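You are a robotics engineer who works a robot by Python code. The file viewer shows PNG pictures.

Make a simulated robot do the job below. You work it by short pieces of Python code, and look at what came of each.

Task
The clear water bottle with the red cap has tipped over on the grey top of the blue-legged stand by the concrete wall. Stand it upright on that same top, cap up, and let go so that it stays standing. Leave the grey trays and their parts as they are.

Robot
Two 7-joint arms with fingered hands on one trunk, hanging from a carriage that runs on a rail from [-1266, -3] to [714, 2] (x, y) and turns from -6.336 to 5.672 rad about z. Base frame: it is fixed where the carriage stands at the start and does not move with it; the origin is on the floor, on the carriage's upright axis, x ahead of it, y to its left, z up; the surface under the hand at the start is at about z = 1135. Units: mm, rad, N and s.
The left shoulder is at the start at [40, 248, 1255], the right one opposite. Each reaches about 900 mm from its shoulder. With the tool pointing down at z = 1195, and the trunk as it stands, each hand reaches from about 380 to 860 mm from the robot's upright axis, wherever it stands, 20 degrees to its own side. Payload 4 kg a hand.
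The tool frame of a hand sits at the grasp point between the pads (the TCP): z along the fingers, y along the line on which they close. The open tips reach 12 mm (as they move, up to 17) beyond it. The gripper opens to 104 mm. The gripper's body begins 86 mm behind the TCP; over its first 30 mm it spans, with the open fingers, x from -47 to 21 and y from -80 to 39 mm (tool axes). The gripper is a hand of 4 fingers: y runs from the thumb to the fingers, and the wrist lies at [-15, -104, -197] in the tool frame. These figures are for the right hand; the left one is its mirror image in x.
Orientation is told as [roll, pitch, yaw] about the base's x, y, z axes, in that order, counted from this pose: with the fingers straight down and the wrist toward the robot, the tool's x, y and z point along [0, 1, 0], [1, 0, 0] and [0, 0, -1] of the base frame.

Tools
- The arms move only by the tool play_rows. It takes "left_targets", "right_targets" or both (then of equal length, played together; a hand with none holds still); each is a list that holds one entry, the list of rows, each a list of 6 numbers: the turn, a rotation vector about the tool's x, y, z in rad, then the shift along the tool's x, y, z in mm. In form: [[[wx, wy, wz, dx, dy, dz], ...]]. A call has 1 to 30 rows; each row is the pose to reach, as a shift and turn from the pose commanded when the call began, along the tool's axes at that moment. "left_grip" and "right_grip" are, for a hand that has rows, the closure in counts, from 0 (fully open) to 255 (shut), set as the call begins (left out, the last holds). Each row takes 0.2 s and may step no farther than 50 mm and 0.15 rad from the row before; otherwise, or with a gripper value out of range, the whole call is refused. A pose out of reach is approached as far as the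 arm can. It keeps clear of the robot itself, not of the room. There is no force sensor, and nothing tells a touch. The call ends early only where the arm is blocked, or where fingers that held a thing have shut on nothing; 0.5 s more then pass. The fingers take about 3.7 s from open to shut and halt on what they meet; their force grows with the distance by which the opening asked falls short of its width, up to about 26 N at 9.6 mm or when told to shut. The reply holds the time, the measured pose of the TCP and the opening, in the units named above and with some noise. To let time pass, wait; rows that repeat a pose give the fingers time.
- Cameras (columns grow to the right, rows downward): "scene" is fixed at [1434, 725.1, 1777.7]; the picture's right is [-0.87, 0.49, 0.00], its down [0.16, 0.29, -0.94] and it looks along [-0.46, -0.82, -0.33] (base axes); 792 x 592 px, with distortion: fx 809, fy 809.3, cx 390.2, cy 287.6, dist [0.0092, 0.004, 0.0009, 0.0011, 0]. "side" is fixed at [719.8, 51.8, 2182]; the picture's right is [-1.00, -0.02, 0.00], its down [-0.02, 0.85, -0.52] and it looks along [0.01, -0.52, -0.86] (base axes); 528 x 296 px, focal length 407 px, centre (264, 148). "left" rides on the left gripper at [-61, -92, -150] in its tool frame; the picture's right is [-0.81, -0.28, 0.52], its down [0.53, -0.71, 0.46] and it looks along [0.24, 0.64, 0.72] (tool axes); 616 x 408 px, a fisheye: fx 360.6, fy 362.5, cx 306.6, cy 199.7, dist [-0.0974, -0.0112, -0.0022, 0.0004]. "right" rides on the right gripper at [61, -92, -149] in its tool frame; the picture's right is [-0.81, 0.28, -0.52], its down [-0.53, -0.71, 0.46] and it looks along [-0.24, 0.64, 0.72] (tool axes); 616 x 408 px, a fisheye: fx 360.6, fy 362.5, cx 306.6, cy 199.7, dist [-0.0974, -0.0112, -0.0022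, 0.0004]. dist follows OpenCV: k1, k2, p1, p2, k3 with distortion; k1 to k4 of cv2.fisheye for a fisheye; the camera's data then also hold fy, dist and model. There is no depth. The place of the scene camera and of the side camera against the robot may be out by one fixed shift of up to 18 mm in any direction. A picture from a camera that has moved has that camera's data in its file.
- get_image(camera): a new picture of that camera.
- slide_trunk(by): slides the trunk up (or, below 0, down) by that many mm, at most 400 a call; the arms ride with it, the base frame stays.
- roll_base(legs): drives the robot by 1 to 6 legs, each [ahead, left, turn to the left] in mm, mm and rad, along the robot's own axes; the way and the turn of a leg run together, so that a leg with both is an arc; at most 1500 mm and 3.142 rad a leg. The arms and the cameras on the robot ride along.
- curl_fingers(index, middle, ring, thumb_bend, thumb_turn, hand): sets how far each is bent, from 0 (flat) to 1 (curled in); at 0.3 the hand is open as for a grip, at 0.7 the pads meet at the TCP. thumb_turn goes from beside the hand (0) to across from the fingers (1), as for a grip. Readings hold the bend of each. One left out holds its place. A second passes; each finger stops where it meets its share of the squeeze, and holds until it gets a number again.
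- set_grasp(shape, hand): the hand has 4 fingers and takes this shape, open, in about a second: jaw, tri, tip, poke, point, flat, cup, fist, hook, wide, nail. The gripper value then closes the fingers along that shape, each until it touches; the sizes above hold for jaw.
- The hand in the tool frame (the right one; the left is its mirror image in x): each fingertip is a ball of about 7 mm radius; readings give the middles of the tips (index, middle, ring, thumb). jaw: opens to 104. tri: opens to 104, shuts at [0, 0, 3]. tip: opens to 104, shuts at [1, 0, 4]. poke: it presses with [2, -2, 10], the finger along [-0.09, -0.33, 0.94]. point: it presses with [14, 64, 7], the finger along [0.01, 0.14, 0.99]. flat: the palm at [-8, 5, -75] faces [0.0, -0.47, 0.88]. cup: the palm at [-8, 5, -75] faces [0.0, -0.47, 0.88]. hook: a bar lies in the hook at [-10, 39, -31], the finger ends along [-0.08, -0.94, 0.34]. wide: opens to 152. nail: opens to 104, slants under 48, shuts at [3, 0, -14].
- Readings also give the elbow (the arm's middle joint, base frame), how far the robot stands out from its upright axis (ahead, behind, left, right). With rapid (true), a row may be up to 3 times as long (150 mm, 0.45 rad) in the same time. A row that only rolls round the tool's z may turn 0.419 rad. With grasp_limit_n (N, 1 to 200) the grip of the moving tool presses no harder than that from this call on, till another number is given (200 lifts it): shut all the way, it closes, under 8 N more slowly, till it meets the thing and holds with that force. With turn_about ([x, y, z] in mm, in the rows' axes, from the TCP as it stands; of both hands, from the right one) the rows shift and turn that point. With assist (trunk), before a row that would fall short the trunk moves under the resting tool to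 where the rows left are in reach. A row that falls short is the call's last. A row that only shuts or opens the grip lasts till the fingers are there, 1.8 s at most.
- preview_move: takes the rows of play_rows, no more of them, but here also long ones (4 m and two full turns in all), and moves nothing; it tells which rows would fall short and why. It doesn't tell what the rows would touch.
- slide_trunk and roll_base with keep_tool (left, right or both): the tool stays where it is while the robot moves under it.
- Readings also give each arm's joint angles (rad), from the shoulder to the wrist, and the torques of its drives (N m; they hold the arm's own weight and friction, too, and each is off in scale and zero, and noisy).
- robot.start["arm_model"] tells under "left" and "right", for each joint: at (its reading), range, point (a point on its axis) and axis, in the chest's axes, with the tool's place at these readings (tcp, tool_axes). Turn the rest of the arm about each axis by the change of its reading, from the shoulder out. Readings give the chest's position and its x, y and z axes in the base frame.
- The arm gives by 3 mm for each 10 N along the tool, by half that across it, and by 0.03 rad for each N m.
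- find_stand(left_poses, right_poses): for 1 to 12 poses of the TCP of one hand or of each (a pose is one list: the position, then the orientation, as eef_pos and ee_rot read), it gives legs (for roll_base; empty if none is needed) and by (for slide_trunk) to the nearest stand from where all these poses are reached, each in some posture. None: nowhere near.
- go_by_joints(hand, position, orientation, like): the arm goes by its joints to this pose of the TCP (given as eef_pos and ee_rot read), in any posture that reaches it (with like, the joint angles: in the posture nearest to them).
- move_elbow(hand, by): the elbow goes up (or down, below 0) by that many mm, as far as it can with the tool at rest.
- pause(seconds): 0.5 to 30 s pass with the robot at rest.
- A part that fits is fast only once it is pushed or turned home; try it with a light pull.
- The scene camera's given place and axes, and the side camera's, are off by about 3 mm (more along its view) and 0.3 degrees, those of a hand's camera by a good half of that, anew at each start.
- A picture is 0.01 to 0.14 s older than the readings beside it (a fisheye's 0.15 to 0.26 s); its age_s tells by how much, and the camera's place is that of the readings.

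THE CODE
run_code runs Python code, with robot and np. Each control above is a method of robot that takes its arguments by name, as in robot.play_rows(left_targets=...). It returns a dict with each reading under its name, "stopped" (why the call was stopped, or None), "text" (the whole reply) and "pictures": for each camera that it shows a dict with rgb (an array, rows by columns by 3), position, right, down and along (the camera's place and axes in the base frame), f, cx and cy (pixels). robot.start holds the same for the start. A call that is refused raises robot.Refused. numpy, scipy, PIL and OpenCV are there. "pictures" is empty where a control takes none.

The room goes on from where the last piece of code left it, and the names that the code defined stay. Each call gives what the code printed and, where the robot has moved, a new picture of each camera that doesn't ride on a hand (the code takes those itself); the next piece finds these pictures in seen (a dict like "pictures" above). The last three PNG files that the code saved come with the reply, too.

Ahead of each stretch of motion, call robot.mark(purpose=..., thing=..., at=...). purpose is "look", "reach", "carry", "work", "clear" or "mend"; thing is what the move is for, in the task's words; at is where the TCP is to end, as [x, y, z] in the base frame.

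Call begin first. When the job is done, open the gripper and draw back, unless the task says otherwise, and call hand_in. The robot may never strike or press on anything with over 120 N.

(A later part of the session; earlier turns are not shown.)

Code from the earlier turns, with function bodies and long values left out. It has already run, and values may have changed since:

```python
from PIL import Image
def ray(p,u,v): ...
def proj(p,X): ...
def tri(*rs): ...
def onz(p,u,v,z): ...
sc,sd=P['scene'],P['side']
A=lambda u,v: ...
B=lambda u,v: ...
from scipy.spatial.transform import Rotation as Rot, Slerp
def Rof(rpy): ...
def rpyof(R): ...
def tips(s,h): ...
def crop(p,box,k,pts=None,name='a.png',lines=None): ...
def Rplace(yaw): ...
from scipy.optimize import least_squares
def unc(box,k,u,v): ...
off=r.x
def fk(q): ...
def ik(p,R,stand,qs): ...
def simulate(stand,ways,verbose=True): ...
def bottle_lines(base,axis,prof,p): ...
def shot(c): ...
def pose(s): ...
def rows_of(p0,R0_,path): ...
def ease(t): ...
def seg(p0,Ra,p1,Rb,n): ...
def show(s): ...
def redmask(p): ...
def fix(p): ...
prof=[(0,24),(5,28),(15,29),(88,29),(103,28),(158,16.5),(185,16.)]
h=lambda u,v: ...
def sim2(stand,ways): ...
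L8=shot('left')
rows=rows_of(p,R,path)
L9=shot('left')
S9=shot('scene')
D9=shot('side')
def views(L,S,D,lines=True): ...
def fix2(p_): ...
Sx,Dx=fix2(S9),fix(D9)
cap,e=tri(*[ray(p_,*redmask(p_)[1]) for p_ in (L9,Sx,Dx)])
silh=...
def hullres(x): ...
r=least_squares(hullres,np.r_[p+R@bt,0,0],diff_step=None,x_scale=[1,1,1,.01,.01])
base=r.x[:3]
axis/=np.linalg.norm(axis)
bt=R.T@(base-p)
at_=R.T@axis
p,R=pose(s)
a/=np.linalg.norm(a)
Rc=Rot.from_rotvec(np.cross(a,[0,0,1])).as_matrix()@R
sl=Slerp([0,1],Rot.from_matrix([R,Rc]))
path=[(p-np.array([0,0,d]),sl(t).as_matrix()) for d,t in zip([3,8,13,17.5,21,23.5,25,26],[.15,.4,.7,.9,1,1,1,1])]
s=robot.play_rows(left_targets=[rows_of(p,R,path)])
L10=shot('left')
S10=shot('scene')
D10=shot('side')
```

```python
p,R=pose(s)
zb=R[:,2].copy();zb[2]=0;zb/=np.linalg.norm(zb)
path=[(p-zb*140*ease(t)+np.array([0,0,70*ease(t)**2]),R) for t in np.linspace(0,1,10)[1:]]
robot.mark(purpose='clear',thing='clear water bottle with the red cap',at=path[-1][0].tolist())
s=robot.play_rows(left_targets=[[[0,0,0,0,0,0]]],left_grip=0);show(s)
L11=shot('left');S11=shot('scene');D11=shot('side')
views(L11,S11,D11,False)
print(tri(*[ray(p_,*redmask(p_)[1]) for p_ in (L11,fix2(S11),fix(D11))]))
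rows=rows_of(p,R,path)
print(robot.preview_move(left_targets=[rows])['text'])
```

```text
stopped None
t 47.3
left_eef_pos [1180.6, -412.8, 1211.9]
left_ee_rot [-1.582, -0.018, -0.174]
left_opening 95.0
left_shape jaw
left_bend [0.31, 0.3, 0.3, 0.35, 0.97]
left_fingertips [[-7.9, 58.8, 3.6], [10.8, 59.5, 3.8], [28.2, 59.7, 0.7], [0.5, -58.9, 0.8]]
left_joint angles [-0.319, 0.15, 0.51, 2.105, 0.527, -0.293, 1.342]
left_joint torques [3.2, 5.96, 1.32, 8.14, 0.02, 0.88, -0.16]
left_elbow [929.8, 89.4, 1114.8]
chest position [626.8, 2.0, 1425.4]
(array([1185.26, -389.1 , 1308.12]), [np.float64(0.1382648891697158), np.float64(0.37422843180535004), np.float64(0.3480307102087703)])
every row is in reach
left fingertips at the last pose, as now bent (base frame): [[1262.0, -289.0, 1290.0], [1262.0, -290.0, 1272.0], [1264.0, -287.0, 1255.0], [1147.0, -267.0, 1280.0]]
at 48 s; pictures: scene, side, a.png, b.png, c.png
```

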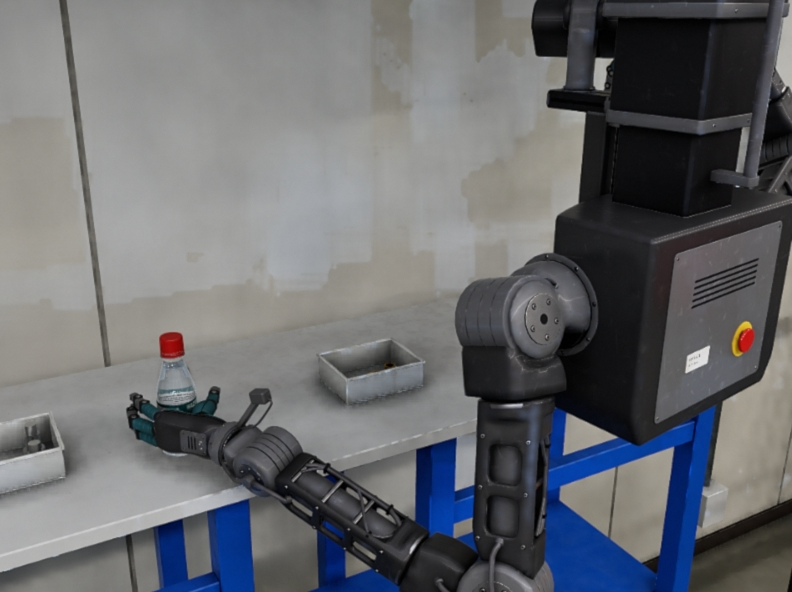

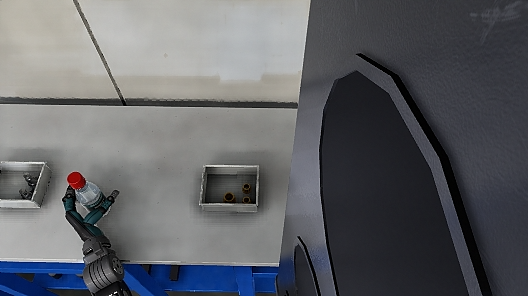

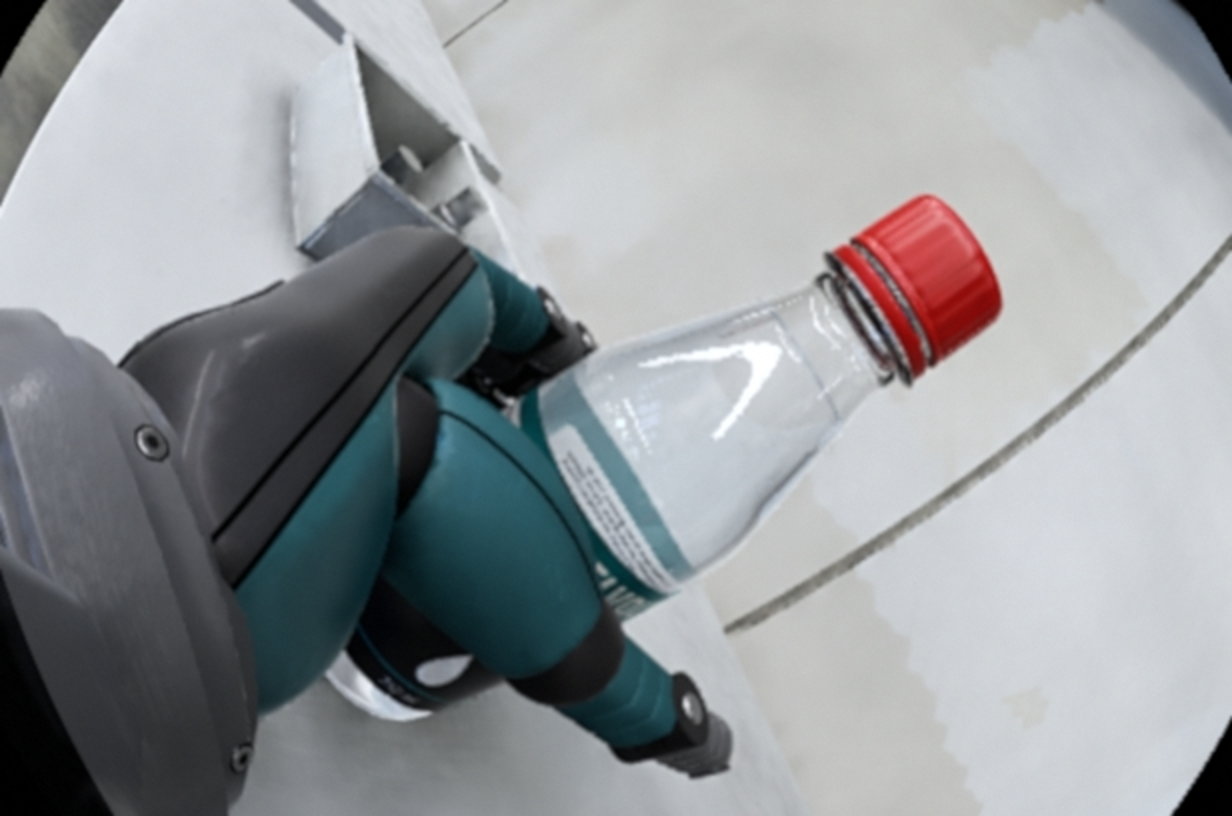

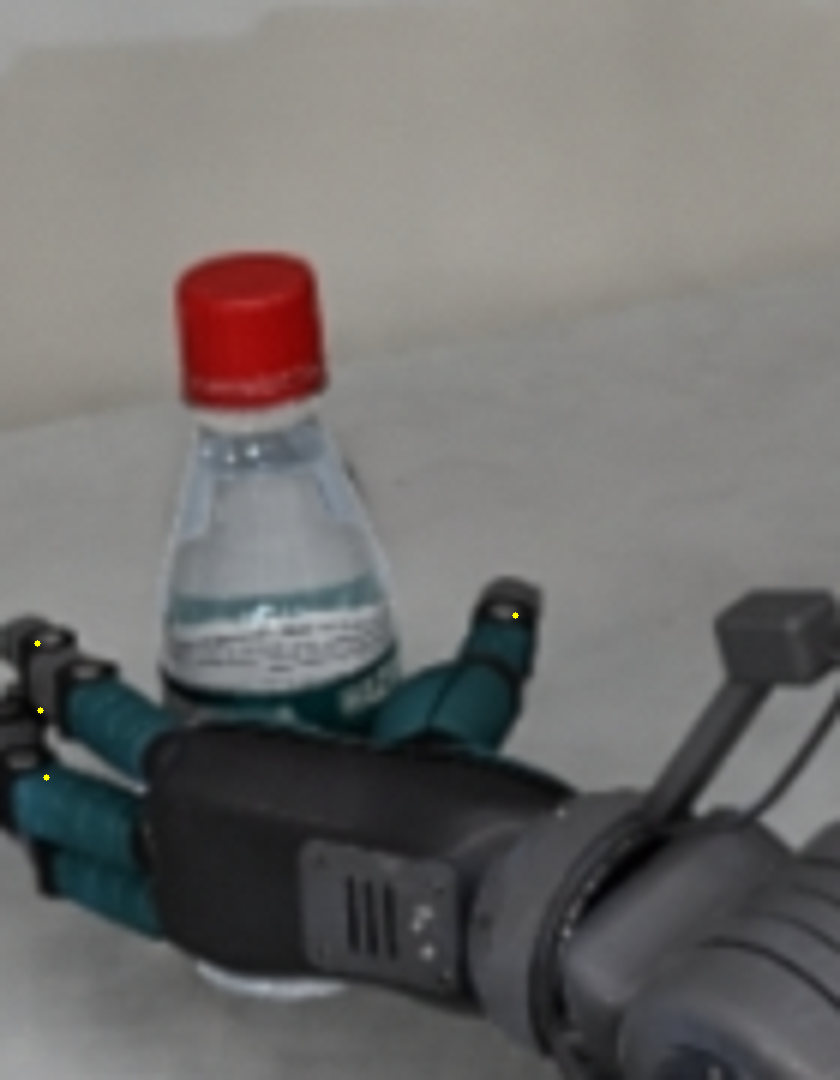

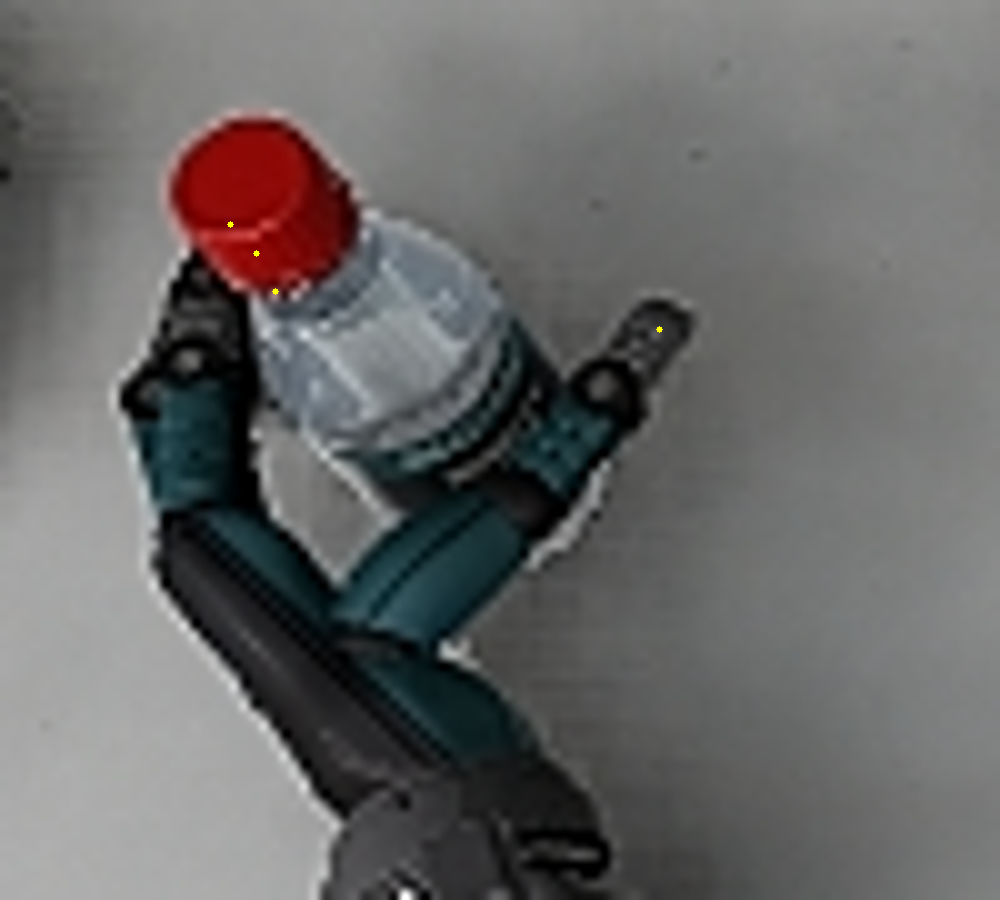

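```python
robot.mark(purpose='clear',thing='clear water bottle with the red cap',at=path[-1][0].tolist())
s=robot.play_rows(left_targets=[rows]);show(s)
L12=shot('left');S12=shot('scene');D12=shot('side')
cap,e=tri(*[ray(p_,*redmask(p_)[1]) for p_ in (L12,fix2(S12),fix(D12))]);print(cap,e)
ln=bottle_lines(cap-np.array([0,0,172.]),np.array([0,0,1.]),prof,None)
crop(L12,(0,0,616,408),2,None,'a.png',ln)
crop(fix(D12),(50,160,150,250),10,None,'b.png',ln)
Image.fromarray(np.vstack([crop(sd,(0,150,280,225),4,None,None),crop(D12,(0,150,280,225),4,None,None)])).save('c.png')
```

```text
stopped None
t 50.3
left_eef_pos [1204.1, -275.5, 1283.0]
left_ee_rot [-1.582, -0.018, -0.174]
left_opening 95.0
left_shape jaw
left_bend [0.31, 0.3, 0.3, 0.35, 0.97]
left_fingertips [[-7.9, 58.8, 3.6], [10.8, 59.5, 3.8], [28.2, 59.7, 0.7], [0.5, -58.9, 0.8]]
left_joint angles [-0.834, 0.291, 0.853, 2.37, 0.843, -0.206, 1.501]
left_joint torques [-3.34, 6.29, 4.76, 6.02, -0.1, 1.11, -0.09]
left_elbow [956.4, 232.5, 1210.6]
chest position [626.8, 2.0, 1425.7]
[1185.27 -389.6  1307.15] [np.float64(0.9240605396940101), np.float64(0.7439046359300395), np.float64(0.7627464386463003)]
at 50 s; pictures: scene, side, a.png, b.png, c.png
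```

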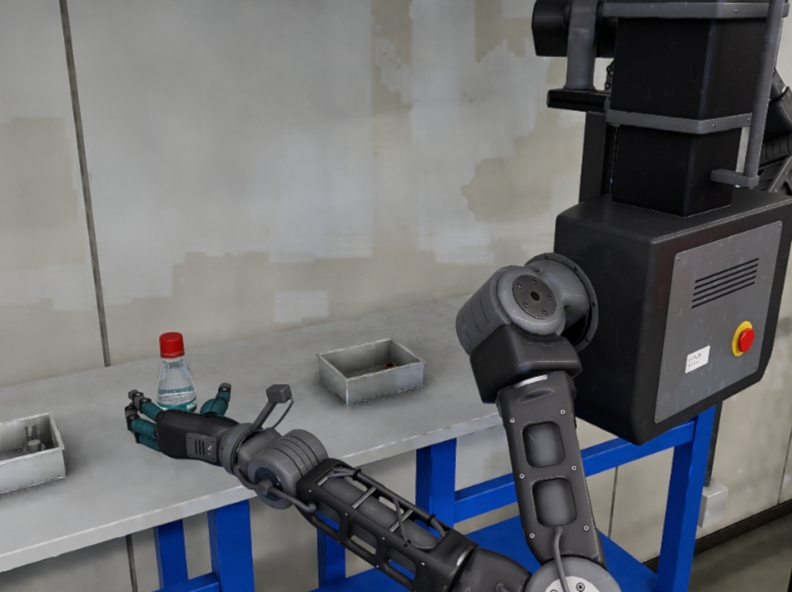

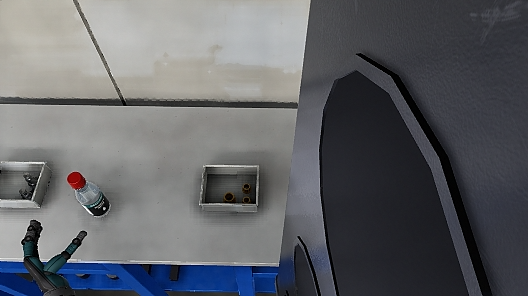

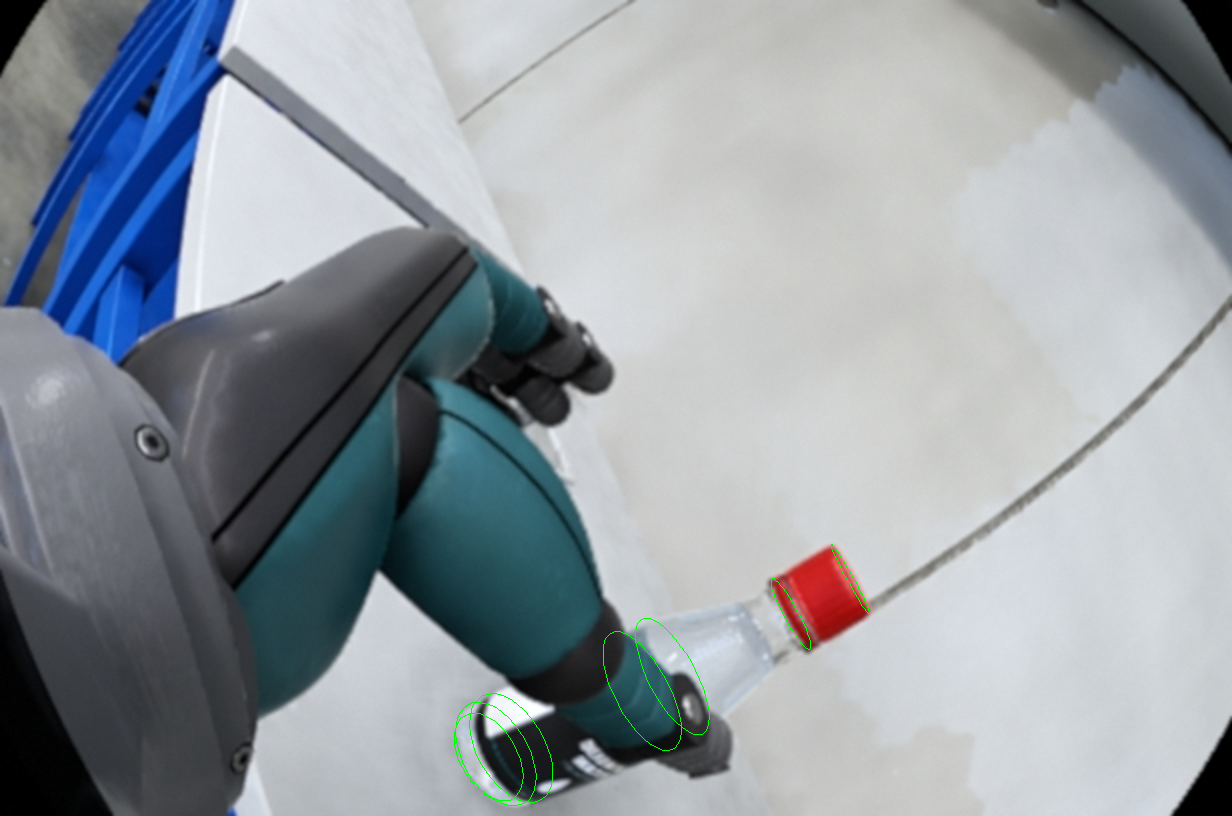

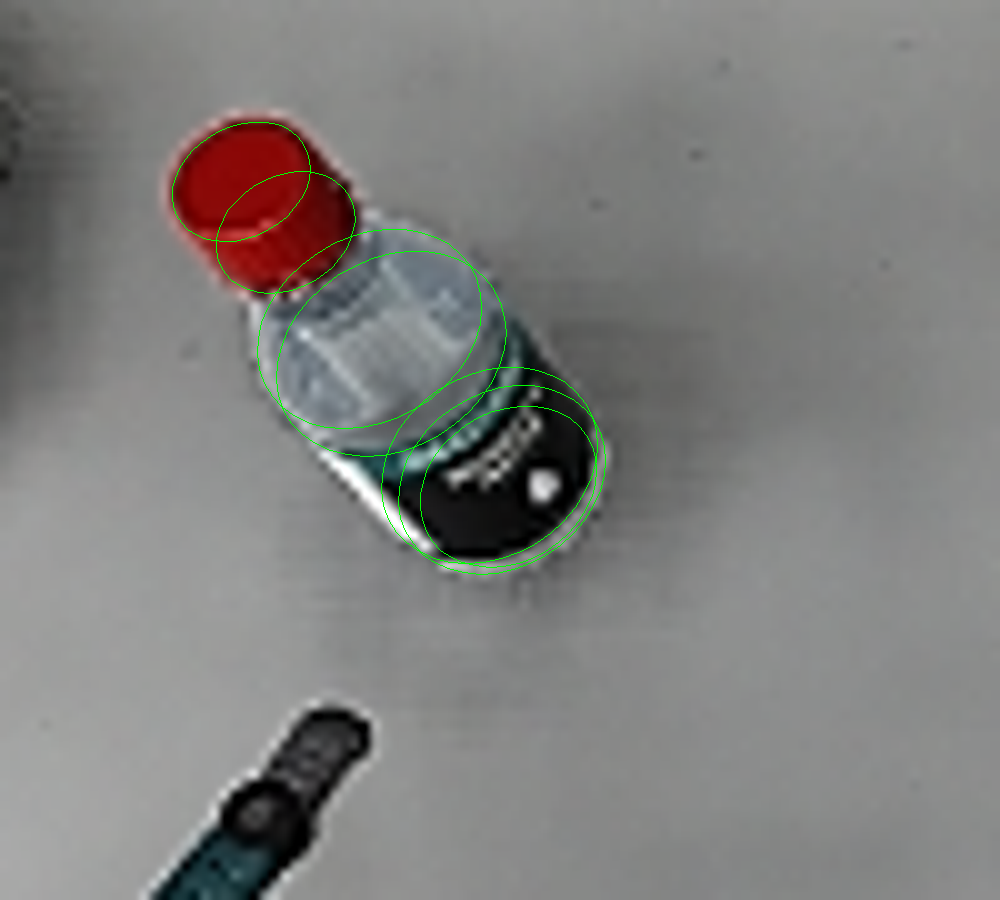

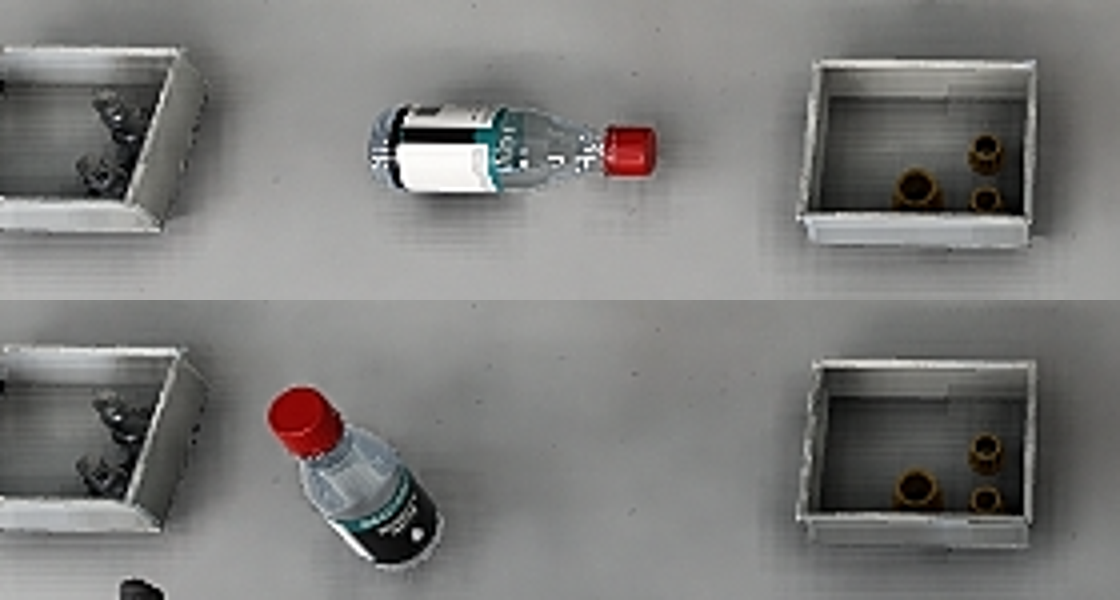

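Request:
hand_in()

```text
Handed in.
```

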